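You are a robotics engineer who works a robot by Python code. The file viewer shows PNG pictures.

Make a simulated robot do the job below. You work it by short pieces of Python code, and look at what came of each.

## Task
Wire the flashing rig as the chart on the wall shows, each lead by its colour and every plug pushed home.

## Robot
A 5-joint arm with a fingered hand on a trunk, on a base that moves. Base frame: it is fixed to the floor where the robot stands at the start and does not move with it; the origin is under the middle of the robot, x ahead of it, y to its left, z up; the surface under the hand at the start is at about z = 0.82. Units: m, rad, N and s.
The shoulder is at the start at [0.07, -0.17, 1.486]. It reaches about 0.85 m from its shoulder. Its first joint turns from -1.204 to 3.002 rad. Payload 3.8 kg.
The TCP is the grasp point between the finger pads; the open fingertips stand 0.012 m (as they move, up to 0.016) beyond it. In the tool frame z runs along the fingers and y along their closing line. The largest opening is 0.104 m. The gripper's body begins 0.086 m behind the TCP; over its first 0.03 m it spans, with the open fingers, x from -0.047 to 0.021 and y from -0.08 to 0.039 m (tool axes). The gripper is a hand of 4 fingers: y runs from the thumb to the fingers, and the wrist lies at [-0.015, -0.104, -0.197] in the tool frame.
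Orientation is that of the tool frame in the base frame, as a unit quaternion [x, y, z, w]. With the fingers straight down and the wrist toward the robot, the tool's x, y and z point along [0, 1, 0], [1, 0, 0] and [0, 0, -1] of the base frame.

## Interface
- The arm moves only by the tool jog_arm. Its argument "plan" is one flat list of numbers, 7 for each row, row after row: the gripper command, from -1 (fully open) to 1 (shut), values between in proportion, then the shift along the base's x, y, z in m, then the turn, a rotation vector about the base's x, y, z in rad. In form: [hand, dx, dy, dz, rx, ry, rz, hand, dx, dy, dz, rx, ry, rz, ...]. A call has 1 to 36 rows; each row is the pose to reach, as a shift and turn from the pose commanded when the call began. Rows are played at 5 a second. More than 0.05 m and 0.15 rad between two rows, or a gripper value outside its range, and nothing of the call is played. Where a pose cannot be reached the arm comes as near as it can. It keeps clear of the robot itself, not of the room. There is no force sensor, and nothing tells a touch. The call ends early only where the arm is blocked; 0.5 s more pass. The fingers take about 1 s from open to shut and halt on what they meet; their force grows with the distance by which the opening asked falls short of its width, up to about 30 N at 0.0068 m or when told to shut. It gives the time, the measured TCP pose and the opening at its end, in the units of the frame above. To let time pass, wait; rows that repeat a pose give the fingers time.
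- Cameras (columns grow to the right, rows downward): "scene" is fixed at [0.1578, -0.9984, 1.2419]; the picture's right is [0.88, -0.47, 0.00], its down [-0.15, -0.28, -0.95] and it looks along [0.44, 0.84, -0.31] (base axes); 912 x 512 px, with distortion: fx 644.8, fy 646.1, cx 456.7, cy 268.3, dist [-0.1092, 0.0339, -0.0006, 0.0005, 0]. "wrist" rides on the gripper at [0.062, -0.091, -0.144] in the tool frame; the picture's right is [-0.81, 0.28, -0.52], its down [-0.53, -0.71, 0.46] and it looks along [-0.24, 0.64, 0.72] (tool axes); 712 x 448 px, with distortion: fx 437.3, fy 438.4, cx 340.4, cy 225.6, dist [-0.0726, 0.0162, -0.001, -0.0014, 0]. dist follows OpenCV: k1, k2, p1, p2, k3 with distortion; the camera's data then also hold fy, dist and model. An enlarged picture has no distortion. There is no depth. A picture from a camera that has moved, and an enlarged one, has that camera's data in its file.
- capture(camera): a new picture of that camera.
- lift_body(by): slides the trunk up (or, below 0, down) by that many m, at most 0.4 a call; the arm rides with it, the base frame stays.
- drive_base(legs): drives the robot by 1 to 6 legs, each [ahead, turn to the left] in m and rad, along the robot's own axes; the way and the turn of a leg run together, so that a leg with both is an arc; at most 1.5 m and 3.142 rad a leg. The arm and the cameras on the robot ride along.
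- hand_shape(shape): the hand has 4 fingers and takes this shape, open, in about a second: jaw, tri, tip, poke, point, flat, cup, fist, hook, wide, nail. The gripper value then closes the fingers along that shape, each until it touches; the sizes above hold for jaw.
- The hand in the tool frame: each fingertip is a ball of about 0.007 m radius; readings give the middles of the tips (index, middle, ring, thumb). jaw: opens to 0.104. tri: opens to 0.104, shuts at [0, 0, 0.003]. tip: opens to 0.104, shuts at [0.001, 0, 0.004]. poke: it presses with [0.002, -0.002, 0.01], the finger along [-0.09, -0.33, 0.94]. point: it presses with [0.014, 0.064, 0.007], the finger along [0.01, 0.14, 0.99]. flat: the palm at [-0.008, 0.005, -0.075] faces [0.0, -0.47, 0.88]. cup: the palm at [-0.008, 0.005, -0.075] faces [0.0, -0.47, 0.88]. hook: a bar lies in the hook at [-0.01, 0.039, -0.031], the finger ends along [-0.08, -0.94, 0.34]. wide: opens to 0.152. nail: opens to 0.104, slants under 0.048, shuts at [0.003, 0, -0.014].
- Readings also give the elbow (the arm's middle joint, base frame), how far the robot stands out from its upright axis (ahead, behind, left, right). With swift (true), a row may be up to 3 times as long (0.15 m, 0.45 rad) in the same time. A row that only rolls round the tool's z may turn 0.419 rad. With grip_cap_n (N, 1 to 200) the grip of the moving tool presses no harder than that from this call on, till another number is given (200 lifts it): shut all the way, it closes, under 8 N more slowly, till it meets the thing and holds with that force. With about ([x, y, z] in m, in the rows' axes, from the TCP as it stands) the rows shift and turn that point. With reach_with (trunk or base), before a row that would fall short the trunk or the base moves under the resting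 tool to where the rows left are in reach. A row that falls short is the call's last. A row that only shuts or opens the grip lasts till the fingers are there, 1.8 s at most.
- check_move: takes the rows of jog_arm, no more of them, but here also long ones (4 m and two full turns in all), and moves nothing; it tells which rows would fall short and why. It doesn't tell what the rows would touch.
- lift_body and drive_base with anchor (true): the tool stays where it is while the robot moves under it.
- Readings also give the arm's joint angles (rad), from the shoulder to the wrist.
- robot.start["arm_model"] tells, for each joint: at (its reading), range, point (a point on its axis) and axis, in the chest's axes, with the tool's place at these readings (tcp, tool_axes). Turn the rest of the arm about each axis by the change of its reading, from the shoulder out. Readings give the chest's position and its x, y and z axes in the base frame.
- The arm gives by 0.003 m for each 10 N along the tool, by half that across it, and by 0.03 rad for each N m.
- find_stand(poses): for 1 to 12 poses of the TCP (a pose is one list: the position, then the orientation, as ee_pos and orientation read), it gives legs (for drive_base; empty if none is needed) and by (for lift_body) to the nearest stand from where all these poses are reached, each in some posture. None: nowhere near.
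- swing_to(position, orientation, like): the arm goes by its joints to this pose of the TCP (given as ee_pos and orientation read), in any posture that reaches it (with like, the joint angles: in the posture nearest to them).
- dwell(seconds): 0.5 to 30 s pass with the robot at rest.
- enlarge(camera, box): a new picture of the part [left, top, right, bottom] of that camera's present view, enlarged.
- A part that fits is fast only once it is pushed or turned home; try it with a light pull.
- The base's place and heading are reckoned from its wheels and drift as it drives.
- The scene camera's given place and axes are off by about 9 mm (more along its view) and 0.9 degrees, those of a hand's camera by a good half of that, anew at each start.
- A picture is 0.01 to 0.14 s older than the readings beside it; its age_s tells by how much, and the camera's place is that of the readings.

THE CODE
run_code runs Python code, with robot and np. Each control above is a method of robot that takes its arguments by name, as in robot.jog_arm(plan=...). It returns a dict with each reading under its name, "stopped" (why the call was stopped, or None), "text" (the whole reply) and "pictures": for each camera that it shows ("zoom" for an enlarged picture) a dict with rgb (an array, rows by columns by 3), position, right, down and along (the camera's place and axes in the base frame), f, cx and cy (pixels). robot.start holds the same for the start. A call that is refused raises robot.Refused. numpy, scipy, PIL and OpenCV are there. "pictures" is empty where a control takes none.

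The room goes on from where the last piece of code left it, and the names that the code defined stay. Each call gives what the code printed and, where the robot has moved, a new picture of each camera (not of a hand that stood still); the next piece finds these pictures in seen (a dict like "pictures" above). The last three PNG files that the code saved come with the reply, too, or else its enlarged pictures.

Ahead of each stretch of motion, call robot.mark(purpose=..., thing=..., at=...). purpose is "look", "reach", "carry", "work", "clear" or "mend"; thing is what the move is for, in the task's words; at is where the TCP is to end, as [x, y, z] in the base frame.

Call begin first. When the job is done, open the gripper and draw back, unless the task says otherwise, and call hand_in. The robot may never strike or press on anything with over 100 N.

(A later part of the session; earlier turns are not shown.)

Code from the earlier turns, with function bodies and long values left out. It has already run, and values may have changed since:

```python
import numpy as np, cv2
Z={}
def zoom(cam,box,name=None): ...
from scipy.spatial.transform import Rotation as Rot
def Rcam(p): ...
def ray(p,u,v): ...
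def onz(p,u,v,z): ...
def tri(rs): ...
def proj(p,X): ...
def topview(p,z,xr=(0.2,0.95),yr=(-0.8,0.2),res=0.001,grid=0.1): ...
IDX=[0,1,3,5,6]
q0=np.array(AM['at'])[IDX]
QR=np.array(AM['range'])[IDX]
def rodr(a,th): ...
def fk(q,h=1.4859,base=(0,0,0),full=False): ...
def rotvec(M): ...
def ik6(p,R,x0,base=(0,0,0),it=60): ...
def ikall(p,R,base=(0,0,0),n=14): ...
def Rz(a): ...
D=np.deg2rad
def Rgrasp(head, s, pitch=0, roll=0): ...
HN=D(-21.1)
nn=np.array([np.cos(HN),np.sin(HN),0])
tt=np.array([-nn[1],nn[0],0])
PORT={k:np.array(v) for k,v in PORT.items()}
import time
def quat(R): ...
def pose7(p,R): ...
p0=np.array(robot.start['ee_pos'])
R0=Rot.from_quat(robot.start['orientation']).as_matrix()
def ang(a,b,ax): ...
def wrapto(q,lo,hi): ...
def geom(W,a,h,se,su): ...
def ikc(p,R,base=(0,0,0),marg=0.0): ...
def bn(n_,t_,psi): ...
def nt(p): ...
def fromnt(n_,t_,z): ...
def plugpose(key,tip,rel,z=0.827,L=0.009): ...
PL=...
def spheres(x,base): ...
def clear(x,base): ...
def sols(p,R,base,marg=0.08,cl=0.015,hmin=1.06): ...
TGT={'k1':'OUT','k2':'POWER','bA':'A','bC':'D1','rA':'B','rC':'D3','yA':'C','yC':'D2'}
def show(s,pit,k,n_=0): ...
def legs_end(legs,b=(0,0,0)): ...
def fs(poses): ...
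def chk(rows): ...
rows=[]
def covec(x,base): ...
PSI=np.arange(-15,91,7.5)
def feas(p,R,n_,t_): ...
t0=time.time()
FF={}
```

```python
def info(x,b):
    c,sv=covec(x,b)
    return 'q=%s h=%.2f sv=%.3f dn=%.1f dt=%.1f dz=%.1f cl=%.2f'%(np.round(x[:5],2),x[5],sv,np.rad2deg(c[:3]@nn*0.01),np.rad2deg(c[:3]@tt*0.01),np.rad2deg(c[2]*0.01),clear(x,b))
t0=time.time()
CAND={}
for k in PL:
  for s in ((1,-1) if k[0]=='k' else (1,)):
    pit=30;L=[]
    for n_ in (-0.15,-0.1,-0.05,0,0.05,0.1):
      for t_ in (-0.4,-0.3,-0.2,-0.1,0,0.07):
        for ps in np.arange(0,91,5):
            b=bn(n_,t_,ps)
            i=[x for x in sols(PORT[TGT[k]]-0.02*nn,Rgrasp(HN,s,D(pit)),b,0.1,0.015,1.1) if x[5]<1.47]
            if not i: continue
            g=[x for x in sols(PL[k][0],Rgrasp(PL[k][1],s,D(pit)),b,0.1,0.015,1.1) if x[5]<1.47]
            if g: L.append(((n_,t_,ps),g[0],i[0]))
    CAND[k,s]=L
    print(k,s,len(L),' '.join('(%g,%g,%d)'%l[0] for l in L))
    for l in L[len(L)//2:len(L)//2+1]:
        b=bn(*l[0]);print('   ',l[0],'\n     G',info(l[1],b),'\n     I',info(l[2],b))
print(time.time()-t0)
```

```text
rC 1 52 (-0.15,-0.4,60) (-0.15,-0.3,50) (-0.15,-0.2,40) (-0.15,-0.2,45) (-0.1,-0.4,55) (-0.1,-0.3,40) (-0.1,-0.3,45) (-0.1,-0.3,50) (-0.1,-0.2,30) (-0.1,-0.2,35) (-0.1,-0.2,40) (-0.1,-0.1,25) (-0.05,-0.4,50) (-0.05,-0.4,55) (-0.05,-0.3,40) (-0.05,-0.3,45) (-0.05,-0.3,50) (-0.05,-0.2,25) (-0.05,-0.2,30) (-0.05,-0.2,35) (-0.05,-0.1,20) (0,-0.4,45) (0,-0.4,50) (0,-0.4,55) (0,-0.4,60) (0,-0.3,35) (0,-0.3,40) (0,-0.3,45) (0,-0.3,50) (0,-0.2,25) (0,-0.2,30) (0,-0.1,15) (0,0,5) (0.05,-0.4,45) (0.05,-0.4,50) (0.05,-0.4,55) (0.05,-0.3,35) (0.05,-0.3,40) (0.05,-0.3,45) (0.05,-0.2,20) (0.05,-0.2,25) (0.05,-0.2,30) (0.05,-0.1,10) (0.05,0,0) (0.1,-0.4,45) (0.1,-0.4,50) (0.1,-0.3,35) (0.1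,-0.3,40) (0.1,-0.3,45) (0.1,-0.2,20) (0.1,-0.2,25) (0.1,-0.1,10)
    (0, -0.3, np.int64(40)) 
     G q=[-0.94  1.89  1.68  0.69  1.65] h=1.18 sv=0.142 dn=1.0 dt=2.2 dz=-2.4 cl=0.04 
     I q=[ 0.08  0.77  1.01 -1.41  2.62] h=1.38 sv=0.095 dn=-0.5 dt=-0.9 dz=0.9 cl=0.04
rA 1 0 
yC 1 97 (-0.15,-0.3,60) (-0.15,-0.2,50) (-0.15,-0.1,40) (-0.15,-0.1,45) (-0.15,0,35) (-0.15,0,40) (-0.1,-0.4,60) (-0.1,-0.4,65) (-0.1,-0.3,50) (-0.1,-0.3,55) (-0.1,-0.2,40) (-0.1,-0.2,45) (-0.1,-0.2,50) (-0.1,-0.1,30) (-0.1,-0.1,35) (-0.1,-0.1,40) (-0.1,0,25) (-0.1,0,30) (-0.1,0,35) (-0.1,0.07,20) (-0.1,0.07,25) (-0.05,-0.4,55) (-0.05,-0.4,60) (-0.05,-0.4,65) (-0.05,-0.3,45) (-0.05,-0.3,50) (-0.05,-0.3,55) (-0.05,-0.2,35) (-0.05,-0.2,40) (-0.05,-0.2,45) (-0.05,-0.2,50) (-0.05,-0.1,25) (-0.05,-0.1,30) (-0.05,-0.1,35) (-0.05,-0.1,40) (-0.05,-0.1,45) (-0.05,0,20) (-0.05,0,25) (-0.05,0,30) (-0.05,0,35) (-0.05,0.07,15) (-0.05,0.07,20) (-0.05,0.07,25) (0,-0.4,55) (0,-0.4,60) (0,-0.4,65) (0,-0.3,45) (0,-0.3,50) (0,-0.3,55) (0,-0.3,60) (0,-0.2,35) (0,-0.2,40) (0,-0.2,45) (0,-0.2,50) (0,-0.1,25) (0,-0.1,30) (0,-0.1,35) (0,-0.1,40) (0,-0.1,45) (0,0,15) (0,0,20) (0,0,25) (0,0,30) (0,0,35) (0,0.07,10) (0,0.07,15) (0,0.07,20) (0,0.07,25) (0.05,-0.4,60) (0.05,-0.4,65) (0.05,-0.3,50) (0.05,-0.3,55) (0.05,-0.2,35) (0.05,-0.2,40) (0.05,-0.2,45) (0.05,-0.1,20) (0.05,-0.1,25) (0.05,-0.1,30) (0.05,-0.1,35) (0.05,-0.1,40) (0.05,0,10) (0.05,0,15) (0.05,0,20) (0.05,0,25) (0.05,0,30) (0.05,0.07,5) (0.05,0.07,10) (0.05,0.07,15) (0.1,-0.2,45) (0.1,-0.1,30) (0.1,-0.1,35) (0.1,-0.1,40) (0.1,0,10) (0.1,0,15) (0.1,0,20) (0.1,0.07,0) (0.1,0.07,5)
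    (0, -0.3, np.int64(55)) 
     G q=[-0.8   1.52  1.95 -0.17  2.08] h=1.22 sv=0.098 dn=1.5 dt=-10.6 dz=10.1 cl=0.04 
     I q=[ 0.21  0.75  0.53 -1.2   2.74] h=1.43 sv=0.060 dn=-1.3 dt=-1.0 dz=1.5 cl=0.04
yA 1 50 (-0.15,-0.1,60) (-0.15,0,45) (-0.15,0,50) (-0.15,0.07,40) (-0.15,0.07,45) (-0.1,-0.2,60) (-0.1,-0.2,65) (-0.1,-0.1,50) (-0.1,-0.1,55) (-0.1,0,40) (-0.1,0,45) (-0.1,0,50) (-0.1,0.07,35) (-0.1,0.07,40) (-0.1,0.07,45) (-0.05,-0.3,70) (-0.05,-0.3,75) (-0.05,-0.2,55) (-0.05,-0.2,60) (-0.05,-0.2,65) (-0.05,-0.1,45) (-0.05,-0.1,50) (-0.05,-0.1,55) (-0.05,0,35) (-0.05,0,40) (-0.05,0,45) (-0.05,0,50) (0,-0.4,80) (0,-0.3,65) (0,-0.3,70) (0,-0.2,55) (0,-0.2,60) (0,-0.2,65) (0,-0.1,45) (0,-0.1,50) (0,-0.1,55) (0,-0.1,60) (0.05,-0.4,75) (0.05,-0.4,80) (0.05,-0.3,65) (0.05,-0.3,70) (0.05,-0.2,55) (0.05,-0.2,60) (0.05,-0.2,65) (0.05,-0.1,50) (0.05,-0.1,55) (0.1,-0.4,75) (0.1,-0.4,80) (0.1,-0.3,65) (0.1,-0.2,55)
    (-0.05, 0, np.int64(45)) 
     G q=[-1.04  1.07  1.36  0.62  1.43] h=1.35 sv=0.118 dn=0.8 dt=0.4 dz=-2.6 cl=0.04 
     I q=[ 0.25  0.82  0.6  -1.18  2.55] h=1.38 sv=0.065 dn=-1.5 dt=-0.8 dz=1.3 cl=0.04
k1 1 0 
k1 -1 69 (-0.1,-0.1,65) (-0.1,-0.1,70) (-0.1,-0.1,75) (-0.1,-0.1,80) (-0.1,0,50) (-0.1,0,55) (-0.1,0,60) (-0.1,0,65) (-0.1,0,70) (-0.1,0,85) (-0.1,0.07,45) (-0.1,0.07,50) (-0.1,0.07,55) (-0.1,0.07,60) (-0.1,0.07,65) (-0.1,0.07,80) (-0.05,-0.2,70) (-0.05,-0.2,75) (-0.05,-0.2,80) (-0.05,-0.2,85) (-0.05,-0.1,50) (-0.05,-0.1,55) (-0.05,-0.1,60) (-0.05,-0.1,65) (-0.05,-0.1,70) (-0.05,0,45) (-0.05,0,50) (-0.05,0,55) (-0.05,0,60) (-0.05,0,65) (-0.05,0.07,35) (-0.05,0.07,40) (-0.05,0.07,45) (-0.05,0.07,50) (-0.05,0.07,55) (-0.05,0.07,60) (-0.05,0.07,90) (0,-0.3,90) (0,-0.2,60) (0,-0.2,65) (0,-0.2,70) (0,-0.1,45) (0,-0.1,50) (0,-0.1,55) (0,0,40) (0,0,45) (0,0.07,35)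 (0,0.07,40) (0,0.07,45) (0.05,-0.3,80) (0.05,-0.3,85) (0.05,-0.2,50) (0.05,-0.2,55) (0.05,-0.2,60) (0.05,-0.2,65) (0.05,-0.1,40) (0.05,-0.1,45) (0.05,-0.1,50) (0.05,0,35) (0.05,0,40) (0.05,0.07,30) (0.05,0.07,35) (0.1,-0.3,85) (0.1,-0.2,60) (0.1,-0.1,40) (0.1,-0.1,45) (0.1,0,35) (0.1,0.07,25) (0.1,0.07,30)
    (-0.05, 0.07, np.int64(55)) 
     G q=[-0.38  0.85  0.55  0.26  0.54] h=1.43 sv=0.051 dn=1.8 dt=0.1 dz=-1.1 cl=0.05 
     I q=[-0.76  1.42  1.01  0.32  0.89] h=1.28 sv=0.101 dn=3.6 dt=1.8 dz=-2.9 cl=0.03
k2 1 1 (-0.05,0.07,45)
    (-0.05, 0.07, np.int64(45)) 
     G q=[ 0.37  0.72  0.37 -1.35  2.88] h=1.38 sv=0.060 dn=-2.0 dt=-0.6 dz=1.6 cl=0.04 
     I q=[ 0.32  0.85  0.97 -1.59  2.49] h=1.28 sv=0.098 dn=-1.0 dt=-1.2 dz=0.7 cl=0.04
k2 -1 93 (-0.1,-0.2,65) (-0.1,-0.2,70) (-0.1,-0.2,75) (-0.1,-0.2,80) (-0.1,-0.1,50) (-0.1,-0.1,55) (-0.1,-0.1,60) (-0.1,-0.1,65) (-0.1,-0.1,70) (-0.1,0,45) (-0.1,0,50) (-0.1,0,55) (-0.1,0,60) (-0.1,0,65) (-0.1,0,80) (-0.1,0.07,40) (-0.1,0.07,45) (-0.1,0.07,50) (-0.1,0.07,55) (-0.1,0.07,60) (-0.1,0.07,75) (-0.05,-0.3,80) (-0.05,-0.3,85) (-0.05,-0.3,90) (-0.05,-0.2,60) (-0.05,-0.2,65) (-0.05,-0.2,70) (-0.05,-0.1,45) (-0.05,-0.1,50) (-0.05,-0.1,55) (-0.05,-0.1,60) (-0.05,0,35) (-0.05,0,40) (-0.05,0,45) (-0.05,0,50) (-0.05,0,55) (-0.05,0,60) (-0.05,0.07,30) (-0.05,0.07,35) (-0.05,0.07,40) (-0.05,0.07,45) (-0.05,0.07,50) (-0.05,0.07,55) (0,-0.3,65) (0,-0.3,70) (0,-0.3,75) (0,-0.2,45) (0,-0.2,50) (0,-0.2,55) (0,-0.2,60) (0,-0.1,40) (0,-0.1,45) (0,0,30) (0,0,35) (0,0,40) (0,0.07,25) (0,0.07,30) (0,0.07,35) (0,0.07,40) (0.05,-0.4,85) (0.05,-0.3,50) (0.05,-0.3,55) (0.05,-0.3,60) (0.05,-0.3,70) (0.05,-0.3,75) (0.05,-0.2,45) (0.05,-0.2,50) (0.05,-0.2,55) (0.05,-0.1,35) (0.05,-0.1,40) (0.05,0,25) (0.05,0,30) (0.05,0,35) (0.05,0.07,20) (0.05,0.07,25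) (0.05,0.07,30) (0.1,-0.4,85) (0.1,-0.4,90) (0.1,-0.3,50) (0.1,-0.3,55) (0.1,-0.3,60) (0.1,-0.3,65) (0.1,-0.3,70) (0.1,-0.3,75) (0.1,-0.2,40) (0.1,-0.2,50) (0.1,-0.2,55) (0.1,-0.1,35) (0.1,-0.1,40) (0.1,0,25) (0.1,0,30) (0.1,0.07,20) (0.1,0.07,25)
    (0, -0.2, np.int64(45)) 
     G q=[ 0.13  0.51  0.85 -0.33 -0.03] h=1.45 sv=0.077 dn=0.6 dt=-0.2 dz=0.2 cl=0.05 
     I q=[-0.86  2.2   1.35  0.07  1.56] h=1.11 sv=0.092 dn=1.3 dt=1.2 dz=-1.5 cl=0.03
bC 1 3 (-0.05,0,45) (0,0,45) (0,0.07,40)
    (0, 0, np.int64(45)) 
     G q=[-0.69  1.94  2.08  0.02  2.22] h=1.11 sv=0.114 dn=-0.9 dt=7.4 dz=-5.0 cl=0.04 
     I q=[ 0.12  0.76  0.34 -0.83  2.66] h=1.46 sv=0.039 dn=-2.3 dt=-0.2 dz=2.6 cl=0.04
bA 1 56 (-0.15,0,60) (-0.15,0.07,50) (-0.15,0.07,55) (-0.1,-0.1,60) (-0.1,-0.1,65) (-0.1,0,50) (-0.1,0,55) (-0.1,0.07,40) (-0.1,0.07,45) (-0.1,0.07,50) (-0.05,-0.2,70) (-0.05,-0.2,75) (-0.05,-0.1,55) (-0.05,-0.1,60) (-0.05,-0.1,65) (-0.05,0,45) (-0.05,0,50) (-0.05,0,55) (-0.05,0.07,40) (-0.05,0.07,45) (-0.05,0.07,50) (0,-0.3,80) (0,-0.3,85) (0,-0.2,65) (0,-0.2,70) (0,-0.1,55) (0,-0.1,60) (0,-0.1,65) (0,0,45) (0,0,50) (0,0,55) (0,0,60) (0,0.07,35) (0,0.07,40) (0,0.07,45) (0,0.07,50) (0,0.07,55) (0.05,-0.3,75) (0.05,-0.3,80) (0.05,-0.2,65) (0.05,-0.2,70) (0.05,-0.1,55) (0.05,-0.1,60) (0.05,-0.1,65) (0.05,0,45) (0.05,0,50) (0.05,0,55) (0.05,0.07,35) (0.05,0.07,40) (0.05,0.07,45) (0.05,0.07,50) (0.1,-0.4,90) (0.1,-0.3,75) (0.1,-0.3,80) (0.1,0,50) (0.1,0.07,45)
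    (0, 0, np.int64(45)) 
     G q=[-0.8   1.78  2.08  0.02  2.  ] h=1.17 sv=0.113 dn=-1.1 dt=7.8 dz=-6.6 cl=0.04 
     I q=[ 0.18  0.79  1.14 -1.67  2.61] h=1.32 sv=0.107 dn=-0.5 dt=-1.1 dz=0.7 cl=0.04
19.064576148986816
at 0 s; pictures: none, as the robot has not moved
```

```python
t0=time.time()
for k in ('k1','k2','rA'):
  for pit in (15,25,35):
    print('==',k,pit)
    for n_ in (-0.1,-0.05,0,0.05,0.1):
      row=''
      for t_ in ((-0.2,-0.1,0,0.07) if k[0]=='k' else (-0.3,-0.2,-0.1,0)):
        G=[];I=[]
        for ps in np.arange(0,101,2):
            b=bn(n_,t_,ps)
            if [x for x in sols(PORT[TGT[k]]-0.02*nn,Rgrasp(HN,1,D(pit)),b,0.06,0.015,1.1) if x[5]<1.47]: I.append(ps)
            if [x for x in sols(PL[k][0],Rgrasp(PL[k][1],1,D(pit)),b,0.06,0.015,1.1) if x[5]<1.47]: G.append(ps)
        f=lambda L:'%d..%d'%(L[0],L[-1]) if L else '-'
        row+=' | t%5.2f G %7s I %7s'%(t_,f(G),f(I))
      print('%5.2f'%n_,row)
print(time.time()-t0)
```

```text
== k1 15
-0.10  | t-0.20 G       - I       - | t-0.10 G       - I       - | t 0.00 G  52..58 I       - | t 0.07 G  44..52 I       -
-0.05  | t-0.20 G       - I       - | t-0.10 G  54..60 I       - | t 0.00 G  42..50 I  66..72 | t 0.07 G  36..44 I  54..62
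 0.00  | t-0.20 G  60..64 I       - | t-0.10 G  48..54 I  74..80 | t 0.00 G  38..46 I  56..66 | t 0.07 G  34..42 I  48..58
 0.05  | t-0.20 G  54..60 I       - | t-0.10 G  46..52 I  64..72 | t 0.00 G  38..44 I  54..64 | t 0.07 G  32..40 I  46..58
 0.10  | t-0.20 G       - I  76..82 | t-0.10 G  44..50 I  62..70 | t 0.00 G  36..42 I  52..62 | t 0.07 G  32..36 I  46..52
== k1 25
-0.10  | t-0.20 G       - I       - | t-0.10 G  66..72 I       - | t 0.00 G  50..58 I       - | t 0.07 G  42..52 I  60..66
-0.05  | t-0.20 G  72..76 I       - | t-0.10 G  56..62 I       - | t 0.00 G  44..54 I  60..70 | t 0.07 G  38..48 I  52..64
 0.00  | t-0.20 G  62..68 I       - | t-0.10 G  52..60 I  70..78 | t 0.00 G  42..52 I  56..68 | t 0.07 G  36..48 I  50..62
 0.05  | t-0.20 G       - I  82..88 | t-0.10 G       - I  66..76 | t 0.00 G       - I  56..68 | t 0.07 G  36..40 I  48..64
 0.10  | t-0.20 G       - I  76..84 | t-0.10 G       - I  66..76 | t 0.00 G       - I  56..66 | t 0.07 G       - I  50..58
== k1 35
-0.10  | t-0.20 G       - I       - | t-0.10 G  62..70 I       - | t 0.00 G  50..60 I  66..74 | t 0.07 G  44..56 I  56..68
-0.05  | t-0.20 G  72..78 I       - | t-0.10 G  58..58 I  74..82 | t 0.00 G  48..50 I  60..72 | t 0.07 G  42..46 I  52..68
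 0.00  | t-0.20 G       - I       - | t-0.10 G       - I  70..80 | t 0.00 G       - I  58..72 | t 0.07 G       - I  50..68
 0.05  | t-0.20 G       - I  80..90 | t-0.10 G       - I  68..80 | t 0.00 G       - I  58..64 | t 0.07 G       - I  52..58
 0.10  | t-0.20 G       - I  78..88 | t-0.10 G       - I  68..68 | t 0.00 G       - I  60..60 | t 0.07 G       - I  54..54
== k2 15
-0.10  | t-0.20 G       - I       - | t-0.10 G  54..60 I       - | t 0.00 G  42..50 I       - | t 0.07 G  36..44 I  52..60
-0.05  | t-0.20 G  58..64 I       - | t-0.10 G  46..52 I  66..74 | t 0.00 G  36..44 I  50..60 | t 0.07 G  32..40 I  44..54
 0.00  | t-0.20 G  52..58 I  76..82 | t-0.10 G  42..50 I  58..66 | t 0.00 G  34..42 I  46..56 | t 0.07 G  28..38 I  40..52
 0.05  | t-0.20 G  50..54 I  66..74 | t-0.10 G  42..48 I  54..64 | t 0.00 G  34..42 I  44..56 | t 0.07 G  28..36 I  38..48
 0.10  | t-0.20 G       - I  62..70 | t-0.10 G  40..40 I  54..64 | t 0.00 G  34..36 I  44..50 | t 0.07 G  28..32 I  38..44
== k2 25
-0.10  | t-0.20 G  72..76 I       - | t-0.10 G  54..62 I       - | t 0.00 G  44..52 I  56..64 | t 0.07 G  36..48 I  48..58
-0.05  | t-0.20 G  60..66 I       - | t-0.10 G  48..58 I  62..70 | t 0.00 G  40..50 I  50..62 | t 0.07 G  34..46 I  42..56
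 0.00  | t-0.20 G       - I  70..78 | t-0.10 G  48..48 I  58..68 | t 0.00 G  38..50 I  46..62 | t 0.07 G  32..44 I  40..56
 0.05  | t-0.20 G       - I  66..76 | t-0.10 G       - I  56..68 | t 0.00 G       - I  46..60 | t 0.07 G  32..36 I  40..52
 0.10  | t-0.20 G       - I  66..76 | t-0.10 G       - I  56..66 | t 0.00 G       - I  48..56 | t 0.07 G       - I  42..50
== k2 35
-0.10  | t-0.20 G  68..76 I       - | t-0.10 G  56..64 I  68..76 | t 0.00 G  46..56 I  54..66 | t 0.07 G  38..52 I  46..60
-0.05  | t-0.20 G       - I  76..84 | t-0.10 G       - I  60..72 | t 0.00 G       - I  50..66 | t 0.07 G  36..40 I  42..62
 0.00  | t-0.20 G       - I  70..80 | t-0.10 G       - I  58..74 | t 0.00 G       - I  48..68 | t 0.07 G       - I  42..64
 0.05  | t-0.20 G       - I  68..80 | t-0.10 G       - I  60..66 | t 0.00 G       - I  50..56 | t 0.07 G       - I  42..52
 0.10  | t-0.20 G       - I  70..70 | t-0.10 G  60..60 I  60..60 | t 0.00 G       - I  52..52 | t 0.07 G       - I  44..46
== rA 15
-0.10  | t-0.30 G  32..96 I       - | t-0.20 G  22..96 I       - | t-0.10 G  14..24 I  66..68 | t 0.00 G   8..12 I  48..56
-0.05  | t-0.30 G 28..100 I       - | t-0.20 G  18..96 I  64..72 | t-0.10 G   8..90 I  50..58 | t 0.00 G    2..6 I  40..50
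 0.00  | t-0.30 G 26..100 I  72..80 | t-0.20 G 16..100 I  56..64 | t-0.10 G   4..94 I  46..56 | t 0.00 G    0..2 I  36..48
 0.05  | t-0.30 G 26..100 I  64..72 | t-0.20 G 14..100 I  54..64 | t-0.10 G   2..98 I  44..56 | t 0.00 G       - I  34..44
 0.10  | t-0.30 G  26..94 I  62..70 | t-0.20 G  12..96 I  52..62 | t-0.10 G  0..100 I  44..50 | t 0.00 G       - I  34..40
== rA 25
-0.10  | t-0.30 G 36..100 I       - | t-0.20 G  26..38 I       - | t-0.10 G  18..24 I  54..64 | t 0.00 G  12..12 I  44..54
-0.05  | t-0.30 G 32..100 I       - | t-0.20 G  22..96 I  60..70 | t-0.10 G  12..18 I  48..60 | t 0.00 G    4..6 I  38..54
 0.00  | t-0.30 G 30..100 I  68..78 | t-0.20 G 18..100 I  56..68 | t-0.10 G   8..14 I  46..60 | t 0.00 G    0..2 I  36..54
 0.05  | t-0.30 G 28..100 I  66..76 | t-0.20 G 16..100 I  56..68 | t-0.10 G   4..12 I  46..58 | t 0.00 G       - I  36..48
 0.10  | t-0.30 G 28..100 I  66..76 | t-0.20 G  14..24 I  56..64 | t-0.10 G    2..8 I  48..54 | t 0.00 G       - I  38..46
== rA 35
-0.10  | t-0.30 G  42..90 I       - | t-0.20 G  32..40 I  66..74 | t-0.10 G  24..26 I  52..64 | t 0.00 G       - I  42..58
-0.05  | t-0.30 G 36..100 I  74..82 | t-0.20 G  26..34 I  60..72 | t-0.10 G  18..20 I  48..66 | t 0.00 G       - I  38..58
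 0.00  | t-0.30 G 34..100 I  68..80 | t-0.20 G  22..30 I  58..72 | t-0.10 G  12..16 I  48..66 | t 0.00 G    2..2 I  38..62
 0.05  | t-0.30 G  30..46 I  68..80 | t-0.20 G  20..28 I  58..64 | t-0.10 G   8..12 I  48..56 | t 0.00 G       - I  38..50
 0.10  | t-0.30 G  30..44 I  68..68 | t-0.20 G  18..26 I  60..60 | t-0.10 G    4..8 I  52..52 | t 0.00 G       - I  40..44
35.472291469573975
at 0 s; pictures: none, as the robot has not moved
```

```python
LOG=[]
def rec(r):
    global ST
    ST=r;LOG.append({k:v for k,v in r.items() if k not in('pictures','text')});return r
rec(robot.start)
robot.mark(purpose='reach',thing='black lead, first plug',at=[float(v) for v in PL['k1'][0]])
r=rec(robot.hand_shape(shape='tip'));print(r['text'])
zoom('scene',[250,60,450,220],'hand')
```

```text
t: 0.9
ee_pos: [0.3731, -0.3302, 1.1023]
orientation: [0.707, 0.707, 0.0, -0.001]
finger_gap: 0.1032
shape: tip
fingertips: [[0.002, 0.0577, 0.0033], [-0.0091, -0.0038, -0.0413], [-0.0247, -0.007, -0.0501], [0.0003, -0.059, 0.0018]]
joint angles: [-0.925, 1.827, 0.0, 2.258, 0.0, -0.688, 1.827]
elbow: [0.1558, -0.5002, 1.5141]
trunk travel left (down, up): [-0.938, 0.002]
robot x, y, heading: [-0.0019, 0.0005, -0.002]
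stands out: [0.439, 0.272, 0.309, 0.574]
chest position: [0.0006, -0.0015, 1.4859]
chest axes: [[1.0, 0.0, 0.0], [0.0, 1.0, 0.0003], [0.0, -0.0003, 1.0]]
at 1 s; pictures: scene, wrist, 131_zoom.png
```

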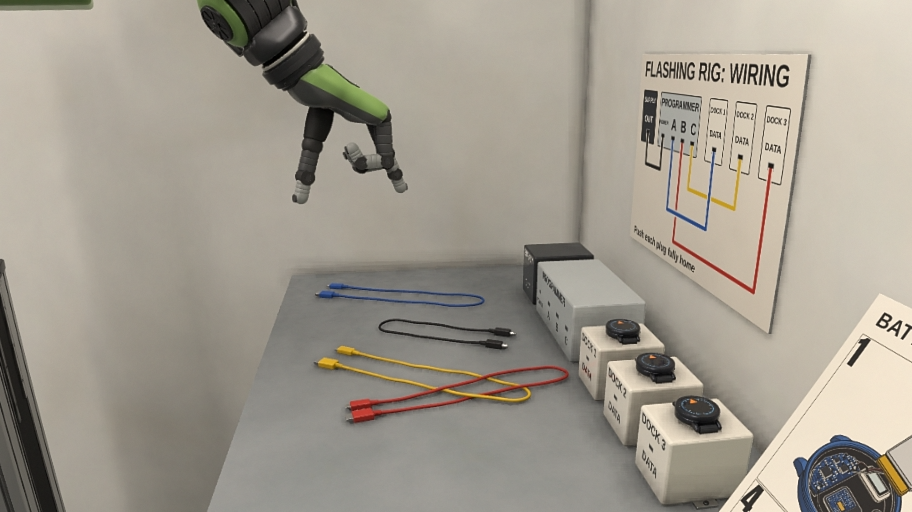

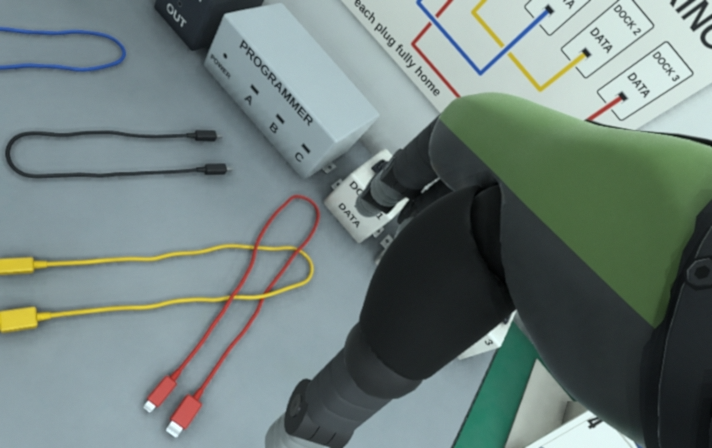

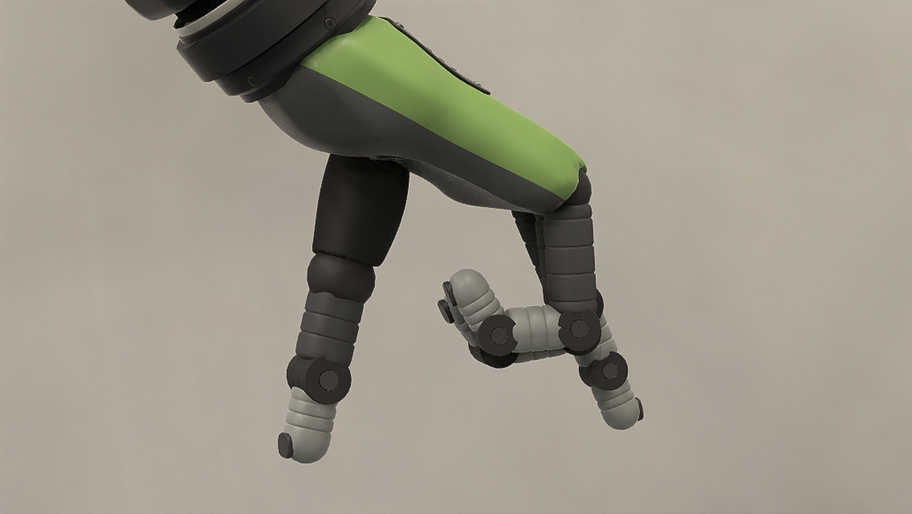

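```python
for ps in (44,47,50):
    b=bn(0,0,ps);print('psi',ps)
    for k in ('k1','k2'):
        for pit in (22,27):
            for x in sols(PL[k][0],Rgrasp(PL[k][1],1,D(pit)),b,0.03,0.0,1.05): print('  ',k,pit,'G',info(x,b),covec(x,b)[0][3:]@np.c_[nn,tt,[0,0,1]])
        for ro in (0,10,20,30):
            for x in sols(PORT[TGT[k]]-0.02*nn,Rgrasp(HN,1,D(25),D(ro)),b,0.03,0.0,1.05): print('  ',k,'I roll',ro,info(x,b),covec(x,b)[0][3:]@np.c_[nn,tt,[0,0,1]])
```

```text
psi 44
   k1 22 G q=[ 0.47  0.64  0.62 -1.68  2.82] h=1.35 sv=0.070 dn=-1.3 dt=-1.0 dz=0.9 cl=0.05 [ 0.9919 -0.0688  0.1068]
   k1 27 G q=[ 0.36  0.66  0.87 -1.83  2.89] h=1.32 sv=0.089 dn=-0.9 dt=-1.1 dz=0.7 cl=0.04 [0.9929 0.1157 0.0286]
   k1 I roll 20 q=[ 0.58  0.59  0.75 -1.4   2.58] h=1.35 sv=0.070 dn=-0.6 dt=-1.1 dz=0.6 cl=0.03 [0.9006 0.3632 0.2388]
   k2 22 G q=[ 0.44  0.61  0.4  -1.45  2.86] h=1.41 sv=0.054 dn=-1.7 dt=-0.9 dz=1.5 cl=0.05 [ 0.9441 -0.2211  0.2445]
   k2 27 G q=[ 0.31  0.61  0.66 -1.59  2.95] h=1.40 sv=0.070 dn=-1.0 dt=-0.9 dz=1.0 cl=0.04 [0.9922 0.1218 0.0268]
   k2 I roll 10 q=[ 0.4   0.66  0.84 -1.45  2.56] h=1.37 sv=0.081 dn=-0.7 dt=-1.1 dz=0.7 cl=0.04 [0.9105 0.3649 0.1945]
   k2 I roll 20 q=[ 0.61  0.6   0.2  -0.88  2.55] h=1.45 sv=0.031 dn=-3.3 dt=-1.2 dz=2.8 cl=0.03 [ 0.6156 -0.6614  0.4285]
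psi 47
   k1 22 G q=[ 0.52  0.65  0.38 -1.52  2.83] h=1.38 sv=0.060 dn=-1.8 dt=-1.0 dz=1.4 cl=0.05 [ 0.899  -0.3045  0.3148]
   k1 27 G q=[ 0.4   0.65  0.62 -1.64  2.92] h=1.36 sv=0.071 dn=-1.2 dt=-1.0 dz=1.0 cl=0.04 [0.9921 0.0208 0.1236]
   k1 I roll 20 q=[ 0.61  0.6   0.51 -1.21  2.6 ] h=1.39 sv=0.051 dn=1.2 dt=1.2 dz=-1.0 cl=0.03 [-0.9298 -0.227  -0.2898]
   k2 22 G q=[ 0.51  0.63  0.17 -1.31  2.86] h=1.42 sv=0.050 dn=-2.1 dt=-0.6 dz=2.0 cl=0.05 [ 0.6067 -0.5743  0.5497]
   k2 27 G q=[ 0.36  0.62  0.43 -1.43  2.96] h=1.42 sv=0.056 dn=-1.5 dt=-0.9 dz=1.5 cl=0.04 [ 0.9726 -0.0747  0.2202]
   k2 I roll 0 q=[ 0.35  0.79  1.12 -1.83  2.48] h=1.27 sv=0.109 dn=-0.7 dt=-1.3 dz=0.4 cl=0.04 [0.9361 0.2615 0.2351]
   k2 I roll 10 q=[ 0.42  0.66  0.63 -1.29  2.59] h=1.41 sv=0.063 dn=-1.0 dt=-1.1 dz=1.0 cl=0.04 [0.9242 0.3061 0.2282]
psi 50
   k1 22 G q=[ 0.58  0.68  0.18 -1.39  2.83] h=1.38 sv=0.058 dn=-2.1 dt=-0.7 dz=1.7 cl=0.05 [ 0.6027 -0.5781  0.5501]
   k1 27 G q=[ 0.45  0.66  0.4  -1.49  2.93] h=1.38 sv=0.060 dn=-1.7 dt=-1.0 dz=1.4 cl=0.04 [ 0.9246 -0.1936  0.3282]
   k1 I roll 10 q=[ 0.52  0.71  0.9  -1.66  2.55] h=1.30 sv=0.090 dn=-0.7 dt=-1.3 dz=0.4 cl=0.04 [0.9292 0.2791 0.2422]
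   k1 I roll 20 q=[ 0.66  0.63  0.29 -1.06  2.61] h=1.41 sv=0.040 dn=-2.3 dt=-1.5 dz=1.8 cl=0.03 [ 0.8773 -0.245   0.4128]
   k2 27 G q=[ 0.43  0.64  0.21 -1.29  2.96] h=1.43 sv=0.050 dn=-2.1 dt=-0.6 dz=2.1 cl=0.04 [ 0.7175 -0.4342  0.5446]
   k2 I roll 0 q=[ 0.32  0.76  0.9  -1.63  2.55] h=1.34 sv=0.092 dn=-0.8 dt=-1.2 dz=0.7 cl=0.04 [0.9327 0.2929 0.2107]
   k2 I roll 10 q=[ 0.46  0.68  0.42 -1.14  2.6 ] h=1.43 sv=0.049 dn=1.7 dt=1.2 dz=-1.5 cl=0.04 [-0.9357 -0.0912 -0.3408]
at 1 s; pictures: none, as the robot has not moved
```

```python
def rd(r):
    q=np.array(r['joint angles'])[IDX];ca=np.array(r['chest axes']);cp=np.array(r['chest position'])
    return q,cp,np.arctan2(ca[0,1],ca[0,0]),np.array(r['ee_pos']),Rot.from_quat(r['orientation']).as_matrix()
r=rec(robot.drive_base(legs=[[0.0,float(D(46))]]));print(r['text'])
q,cp,ps,pe,Re=rd(r);pf,Rf=fk(q,cp[2],(cp[0],cp[1],ps));print(np.rad2deg(ps),pe-pf,rotvec(Re@Rf.T))
```

```text
t: 3.6
ee_pos: [0.4971, 0.0366, 1.1023]
orientation: [0.376, 0.927, 0.0, 0.001]
finger_gap: 0.104
shape: tip
fingertips: [[-0.0002, 0.0578, 0.0017], [-0.0095, -0.0041, -0.0476], [-0.0241, -0.0069, -0.0547], [-0.0002, -0.0596, 0.0014]]
joint angles: [-0.925, 1.826, 0.0, 2.258, 0.0, -0.689, 1.826]
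elbow: [0.4665, -0.2358, 1.515]
trunk travel left (down, up): [-0.938, 0.002]
robot x, y, heading: [-0.0022, 0.0004, 0.797]
stands out: [0.439, 0.272, 0.309, 0.575]
chest position: [0.0009, -0.0018, 1.4859]
chest axes: [[0.6967, 0.7173, 0.0002], [-0.7173, 0.6967, 0.0005], [0.0002, -0.0004, 1.0]]
45.834660229978816 [-0.0009  0.0022 -0.0006] [ 0.     -0.0004  0.0012]
at 4 s; pictures: scene, wrist
```

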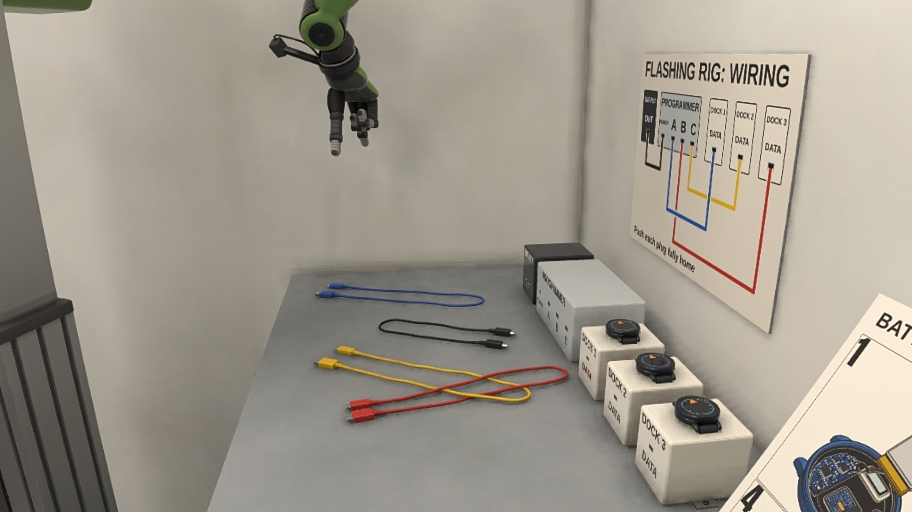

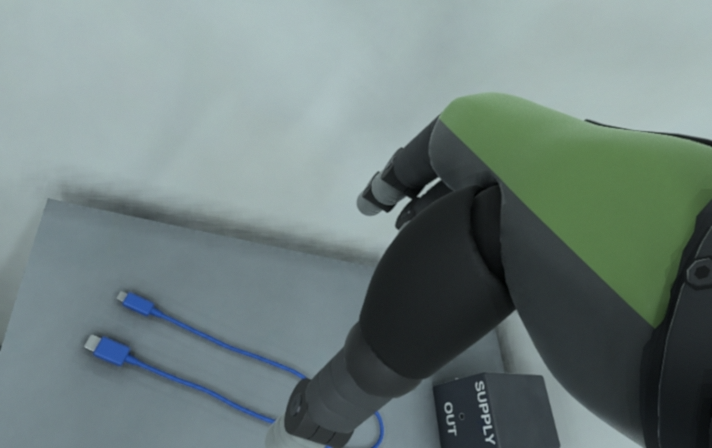

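```python
W1=seen['wrist']
zoom('wrist',[60,275,180,375],'w1_b')
zoom('wrist',[420,360,570,448],'w1_sup')
BASE=[0.,0.,rd(ST)[2]];H=1.4859;QC=q0.copy()
def ik5(p,R,q,h,base,wr=(1,1,1),axes=None,it=80):
    # position exact; orientation weighted about the given axes (columns)
    q=np.array(q,float);A=np.eye(3) if axes is None else axes
    Wm=np.diag(wr)@A.T*0.02
    for k in range(it):
        pp,RR,pts,axs=fk(q,h,base,True)
        e=np.r_[p-pp,Wm@rotvec(R@RR.T)]
        J=np.r_[np.cross(axs,pp-pts).T,Wm@axs.T]
        dq=np.linalg.solve(J.T@J+1e-9*np.eye(5),J.T@e);m=np.abs(dq).max()
        if m>0.15: dq*=0.15/m
        qn=np.clip(q+dq,QR[:,0]+0.02,QR[:,1]-0.02)
        if np.abs(qn-q).max()<1e-6: break
        q=qn
    pp,RR=fk(q,h,base)
    return q,np.linalg.norm(p-pp),np.rad2deg(A.T@rotvec(RR@R.T))
def paxes(head): d=np.array([np.cos(head),np.sin(head),0]);return np.c_[d,[-d[1],d[0],0],[0,0,1]]
from scipy.interpolate import PchipInterpolator
def qpath(way,h,base,vp=0.04,vr=0.12,nmin=3):
    way=np.array(way);d=[0]
    for a,b in zip(way[:-1],way[1:]): d.append(d[-1]+max(np.linalg.norm(a-b),1e-6))
    f=PchipInterpolator(d,way) if len(way)>2 else (lambda s:way[0]+np.outer(s,way[1]-way[0])/d[-1])
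    s=np.linspace(0,d[-1],200);Q=f(s);P=[fk(q,h,base) for q in Q]
    c=np.r_[0,np.cumsum([max(np.linalg.norm(a[0]-b[0])/vp,np.linalg.norm(rotvec(a[1]@b[1].T))/vr,np.abs(qa-qb).max()/0.16,1e-9) for a,b,qa,qb in zip(P[:-1],P[1:],Q[:-1],Q[1:])])]
    N=max(nmin,int(np.ceil(c[-1]+2)))
    v=np.minimum(1,np.minimum(np.arange(1,N+1),np.arange(N,0,-1))/3.);u=np.cumsum(v)/v.sum()*c[-1]
    return f(np.interp(u,c,s))
def rows_of(Q,g,q_from=None,h=None,base=None):
    h=H if h is None else h;base=BASE if base is None else base
    pa,Ra=fk(QC if q_from is None else q_from,h,base);g=np.broadcast_to(g,len(Q));rows=[]
    for q,gg in zip(Q,g):
        p,R=fk(q,h,base);rows.append(np.r_[gg,p-pa,rotvec(R@Ra.T)])
    return rows
def report(Q,h,base,step=2):
    for i,q in enumerate(Q):
        if i%step==0 or i==len(Q)-1:
            p,R=fk(q,h,base);print(i,np.round(q,2),np.round(nt(p),3),'cl %.3f'%clear(np.r_[q,h],base),'xhead %.0f'%np.rad2deg(np.arctan2(R[:,0]@tt,R[:,0]@nn)),'z',np.round(nt(R[:,2]),2))
def gcmd(gap): return float(1-2*gap/0.104)
ZTAB=0.822
pg=PL['k1'][0].copy();pg[2]=ZTAB+0.011;Rg=Rgrasp(PL['k1'][1],1,D(24))
xg=ikc(pg,Rg,BASE);print(xg)
hg=xg[0][5]
qh,e,er=ik5(pg+[0,0,0.05],Rg,xg[0][:5],hg,BASE,(0.1,1,1),paxes(PL['k1'][1]));print(qh,e,er)
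Q=qpath([QC,qh],hg,BASE);report(Q,hg,BASE)
```

```text
[array([ 0.4494,  0.645 ,  0.5664, -1.6293,  2.8642,  1.3669])]
[ 0.41    0.6871  0.7633 -1.8603  2.8125] 1.0837473740944956e-06 [-4.6612 -0.0214 -0.0037]
0 [-0.91  1.82  2.24 -0.7   1.84] [0.461 0.216 0.986] cl 0.168 xhead 155 z [ 0.02  0.02 -1.  ]
2 [-0.84  1.76  2.17 -0.76  1.89] [0.517 0.228 0.999] cl 0.165 xhead 145 z [ 0.09  0.09 -0.99]
4 [-0.76  1.69  2.08 -0.83  1.95] [0.581 0.233 1.018] cl 0.170 xhead 134 z [ 0.19  0.16 -0.97]
6 [-0.68  1.62  1.99 -0.9   2.01] [0.64  0.227 1.039] cl 0.184 xhead 122 z [ 0.28  0.21 -0.94]
8 [-0.6   1.55  1.89 -0.97  2.07] [0.694 0.211 1.058] cl 0.187 xhead 111 z [ 0.37  0.24 -0.9 ]
10 [-0.52  1.48  1.8  -1.05  2.13] [0.741 0.186 1.072] cl 0.166 xhead 100 z [ 0.45  0.25 -0.86]
12 [-0.43  1.41  1.7  -1.12  2.19] [0.779 0.156 1.081] cl 0.137 xhead 88 z [ 0.52  0.25 -0.82]
14 [-0.34  1.33  1.61 -1.2   2.26] [0.809 0.121 1.082] cl 0.116 xhead 76 z [ 0.59  0.22 -0.78]
16 [-0.25  1.25  1.51 -1.28  2.32] [0.828 0.085 1.075] cl 0.104 xhead 63 z [ 0.63  0.17 -0.76]
18 [-0.16  1.17  1.4  -1.36  2.39] [0.836 0.051 1.057] cl 0.101 xhead 49 z [ 0.66  0.11 -0.75]
20 [-0.06  1.09  1.29 -1.44  2.46] [0.833 0.022 1.031] cl 0.107 xhead 33 z [ 0.66  0.04 -0.75]
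22 [ 0.04  1.    1.18 -1.54  2.54] [0.818 0.003 0.997] cl 0.108 xhead 17 z [ 0.63 -0.03 -0.77]
24 [ 0.15  0.91  1.05 -1.63  2.62] [ 0.789 -0.002  0.957] cl 0.077 xhead 1 z [ 0.57 -0.11 -0.81]
26 [ 0.27  0.8   0.92 -1.74  2.71] [0.745 0.01  0.917] cl 0.066 xhead -13 z [ 0.47 -0.18 -0.86]
28 [ 0.39  0.71  0.79 -1.84  2.8 ] [0.697 0.036 0.887] cl 0.082 xhead -22 z [ 0.36 -0.24 -0.9 ]
29 [ 0.41  0.69  0.76 -1.86  2.81] [0.687 0.043 0.883] cl 0.085 xhead -24 z [ 0.33 -0.25 -0.91]
at 4 s; pictures: 135_zoom.png, 136_zoom.png
```

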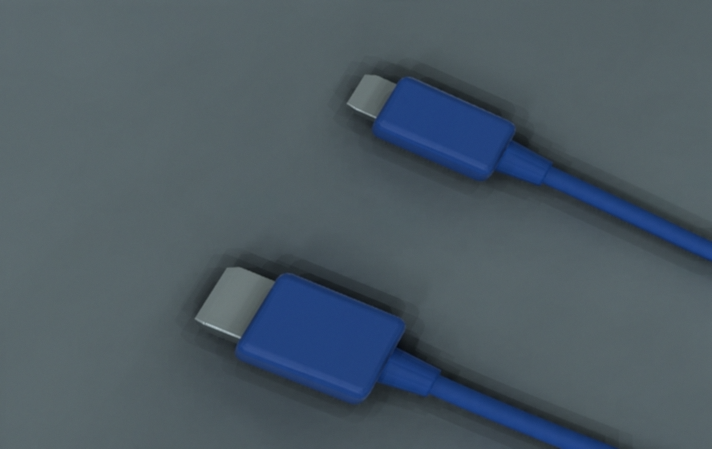

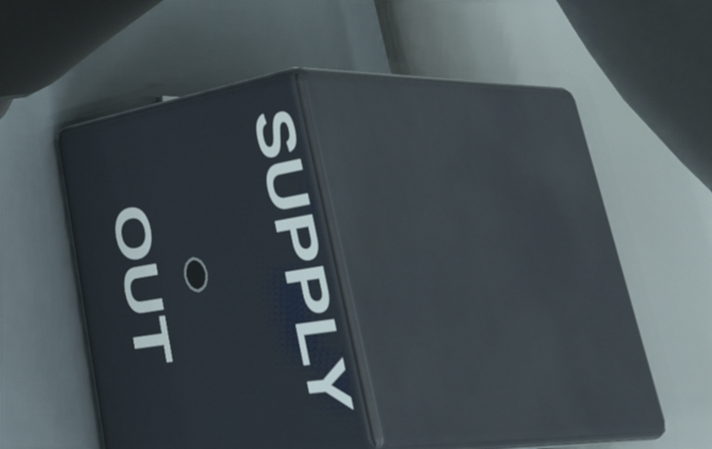

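```python
def projpos(q,p,h,base):
    q=np.array(q,float);qr=q.copy()
    for k in range(60):
        pp,RR,pts,axs=fk(q,h,base,True);J=np.cross(axs,pp-pts).T
        w=np.clip(np.minimum(q-QR[:,0],QR[:,1]-q)/0.3,0.05,1);Wi=np.diag(w)
        dq=Wi@J.T@np.linalg.solve(J@Wi@J.T+1e-5*np.eye(3),p-pp);m=np.abs(dq).max()
        if m>0.1: dq*=0.1/m
        q=np.clip(q+dq,QR[:,0]+0.02,QR[:,1]-0.02)
        if m<1e-6: break
    return q
def cpath(qa,qb,h,base,via=(),qvia=None,n=25):
    pa,pb=fk(qa,h,base)[0],fk(qb,h,base)[0]
    ss=[0]+[v[0] for v in via]+[1];P=np.array([pa]+[v[1] for v in via]+[pb])
    from scipy.interpolate import CubicSpline
    f=CubicSpline(ss,P,bc_type='natural');way=[]
    for s in np.linspace(0,1,n):
        qr=qa+(qb-qa)*s
        if qvia is not None: qr=qr+4*s*(1-s)*np.array(qvia)
        way.append(projpos(qr,f(s),h,base))
    return np.array(way)
way=cpath(QC,qh,hg,BASE,via=[(0.7,fromnt(0.655,0.085,0.94))])
Q=qpath(way,hg,BASE);report(Q,hg,BASE)
gs=np.linspace(-1,gcmd(0.03),len(Q))
print(chk(rows_of(Q,gs)))
```

```text
0 [-0.92  1.8   2.26 -0.72  1.83] [0.454 0.211 0.984] cl 0.173 xhead 155 z [ 0.01  0.01 -1.  ]
2 [-0.9   1.7   2.27 -0.85  1.87] [0.476 0.199 0.983] cl 0.191 xhead 144 z [ 0.04  0.04 -1.  ]
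4 [-0.87  1.59  2.26 -0.98  1.94] [0.501 0.185 0.981] cl 0.210 xhead 131 z [ 0.07  0.09 -0.99]
6 [-0.82  1.48  2.24 -1.09  2.01] [0.527 0.17  0.979] cl 0.207 xhead 119 z [ 0.1   0.13 -0.99]
8 [-0.77  1.37  2.2  -1.18  2.08] [0.551 0.156 0.976] cl 0.203 xhead 106 z [ 0.14  0.18 -0.97]
10 [-0.69  1.26  2.16 -1.28  2.15] [0.574 0.143 0.973] cl 0.198 xhead 94 z [ 0.19  0.22 -0.96]
12 [-0.61  1.15  2.1  -1.38  2.21] [0.593 0.131 0.969] cl 0.191 xhead 82 z [ 0.25  0.24 -0.94]
14 [-0.51  1.05  2.04 -1.49  2.27] [0.61  0.12  0.964] cl 0.180 xhead 69 z [ 0.31  0.24 -0.92]
16 [-0.4   0.96  1.97 -1.61  2.33] [0.625 0.109 0.959] cl 0.171 xhead 55 z [ 0.36  0.22 -0.91]
18 [-0.27  0.89  1.87 -1.74  2.38] [0.637 0.1   0.953] cl 0.162 xhead 41 z [ 0.4   0.16 -0.9 ]
20 [-0.14  0.82  1.74 -1.85  2.44] [0.649 0.091 0.945] cl 0.153 xhead 28 z [ 0.42  0.08 -0.9 ]
22 [-0.01  0.77  1.56 -1.94  2.51] [0.659 0.081 0.936] cl 0.142 xhead 14 z [ 0.42 -0.01 -0.91]
24 [ 0.13  0.73  1.35 -1.99  2.59] [0.668 0.071 0.924] cl 0.128 xhead 1 z [ 0.39 -0.11 -0.92]
26 [ 0.28  0.7   1.07 -1.98  2.68] [0.676 0.06  0.909] cl 0.112 xhead -12 z [ 0.34 -0.2  -0.92]
28 [ 0.39  0.69  0.81 -1.89  2.78] [0.685 0.046 0.889] cl 0.091 xhead -22 z [ 0.33 -0.24 -0.91]
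29 [ 0.41  0.69  0.76 -1.86  2.81] [0.687 0.043 0.883] cl 0.085 xhead -24 z [ 0.33 -0.25 -0.91]
would fall short: row 29, 30 (row 29: the arm can't take that pose from this posture; short by 0.012 m and 6.126 rad; another posture of the arm reaches the last pose; with reach_with the robot looks for a place from which the rows are in reach)
at 4 s; pictures: scene, wrist
```

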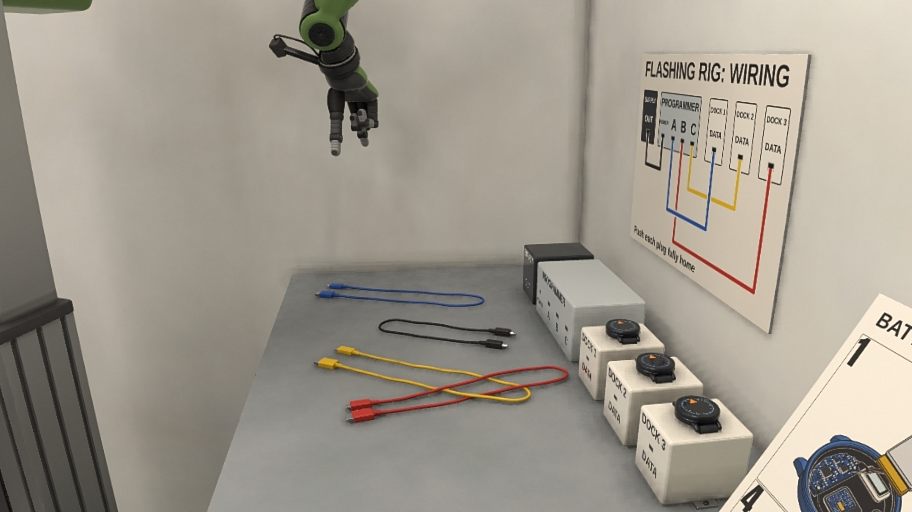

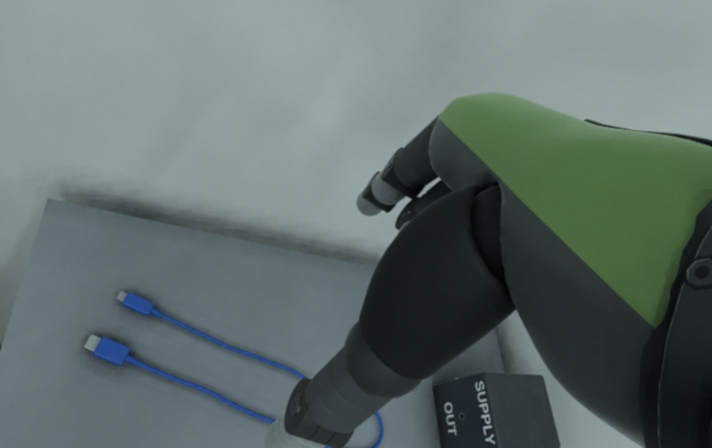

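```python
def rows_of(Q,g,q_from=None,h=None,base=None):
    h=H if h is None else h;base=BASE if base is None else base
    pa,Ra=fk(QC if q_from is None else q_from,h,base);g=np.broadcast_to(g,len(Q));rows=[];prev=np.zeros(3)
    for q,gg in zip(Q,g):
        p,R=fk(q,h,base);v=rotvec(R@Ra.T);a=np.linalg.norm(v)
        if a>1e-6:
            v2=v*(a-2*np.pi)/a
            if np.linalg.norm(v2-prev)<np.linalg.norm(v-prev): v=v2
        prev=v;rows.append(np.r_[gg,p-pa,v])
    return rows
def status(r=None):
    r=ST if r is None else r
    q,cp,ps,pe,Re=rd(r);pf,Rf=fk(QC,H,BASE)
    print('t',r['t'],'stop',r['stopped'],'gap',r['finger_gap'],'ee(nt)',nt(pe),'ee-fk mm',np.round(1000*nt(pe-pf),1),'rot deg',np.round(np.rad2deg(nt(rotvec(Re@Rf.T))),2),'dq',np.round(q-QC,3),'dh %.4f'%(cp[2]-H),'tips',r['fingertips'][0],r['fingertips'][3])
def jog(Q,g,check=True,**kw):
    global QC,GC
    rows=rows_of(Q,g)
    if check:
        c=chk(rows)
        if 'every row' not in c: print('CHECK',c);raise RuntimeError('not in reach')
    r=rec(robot.jog_arm(plan=[float(v) for row in rows for v in row],**kw))
    QC=np.array(Q[-1]);GC=float(rows[-1][0]);status(r)
    if r['stopped']: print(r['text']);raise RuntimeError('stopped')
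    return r
def lift(by):
    global H
    r=rec(robot.lift_body(by=float(by)));H+=by;status(r);return r
way=cpath(QC,qh,hg,BASE,via=[(0.7,fromnt(0.66,0.085,0.935))],qvia=[0,0,0,0.15,0])
Q=qpath(way,hg,BASE);print(len(Q),Q.min(0),Q.max(0))
gs=np.linspace(-1,gcmd(0.03),len(Q))
c=chk(rows_of(Q,gs));print(c)
if 'every row' in c:
    lift(hg-H)
    jog(Q,gs);print(ST['text'])
```

```text
29 [-0.9209  0.6871  0.7633 -1.9686  1.8321] [ 0.41    1.803   2.2644 -0.7166  2.8125]
every row is in reach
t 5.5 stop None gap 0.104 ee(nt) [0.4502 0.2124 0.9845] ee-fk mm [ 0.  -0.5  0.5] rot deg [ 0.   -0.1   0.01] dq [ 0.    -0.001 -0.    -0.    -0.001] dh -0.0005 tips [-0.0002, 0.0578, 0.0017] [-0.0002, -0.0596, 0.0014]
t 11.8 stop None gap 0.0265 ee(nt) [0.6854 0.0425 0.8842] ee-fk mm [-1.4 -0.2  1.2] rot deg [-0.16  0.08  0.02] dq [-0.005 -0.001  0.01  -0.008  0.001] dh -0.0007 tips [-0.0004, 0.0203, 0.0039] [-0.0002, -0.0212, 0.0034]
t: 11.8
ee_pos: [0.6547, -0.2071, 0.8842]
orientation: [0.899, -0.383, 0.174, 0.121]
finger_gap: 0.0265
shape: tip
fingertips: [[-0.0004, 0.0203, 0.0039], [-0.0076, -0.0042, -0.0475], [-0.0252, -0.0071, -0.0557], [-0.0002, -0.0212, 0.0034]]
joint angles: [0.405, 0.686, 0.0, 0.773, 0.0, -1.868, 2.813]
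elbow: [0.4142, -0.1238, 1.1369]
joints allow a turn about the tool's z of: [0.0, 0.0]
trunk travel left (down, up): [-0.819, 0.121]
robot x, y, heading: [-0.0022, 0.0004, 0.797]
stands out: [0.491, 0.272, 0.309, 0.628]
chest position: [0.0005, -0.0006, 1.3662]
chest axes: [[0.6971, 0.717, 0.0001], [-0.717, 0.6971, 0.0003], [0.0002, -0.0003, 1.0]]
at 12 s; pictures: scene, wrist
```

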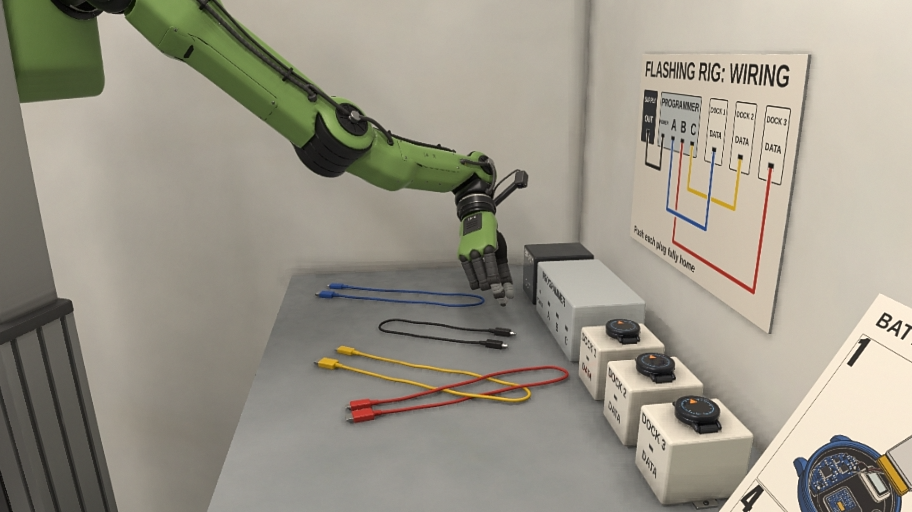

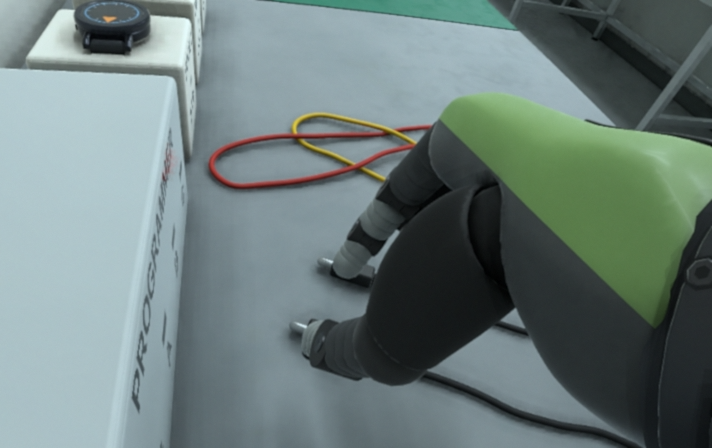

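```python
def zz(cam,box,name):
    r=robot.enlarge(camera=cam,box=[float(v) for v in box]);p=r['pictures']['zoom'];p['cam']=cam;p['st']=LOG[-1];p['qc']=QC.copy();p['h']=H;p['base']=list(BASE);Z[name]=p;return p
r=robot.capture(camera='wrist');print(r['text'],r.keys())
W2=r['pictures']['wrist']
zz('wrist',[270,235,400,365],'w2_k')
zz('scene',[455,275,545,355],'s2_k')
zz('wrist',[100,100,260,400],'w2_prog')
print({k:v for k,v in W2.items() if k!='rgb'})
```

```text
taken dict_keys(['stopped', 'text', 'taken', 'pictures'])
{'position': array([ 0.7301, -0.1355,  1.0327]), 'right': array([-0.8385,  0.5193,  0.1655]), 'down': array([ 0.2781,  0.6688, -0.6895]), 'along': array([-0.4687, -0.532 , -0.7051]), 'f': 437.3, 'cx': 340.4, 'cy': 225.6, 'fy': 438.4, 'dist': array([-0.0726,  0.0162, -0.001 , -0.0014,  0.    ]), 'model': 'radial', 'age_s': 0.043}
at 12 s; pictures: 145_zoom.png, 146_zoom.png, 147_zoom.png
```

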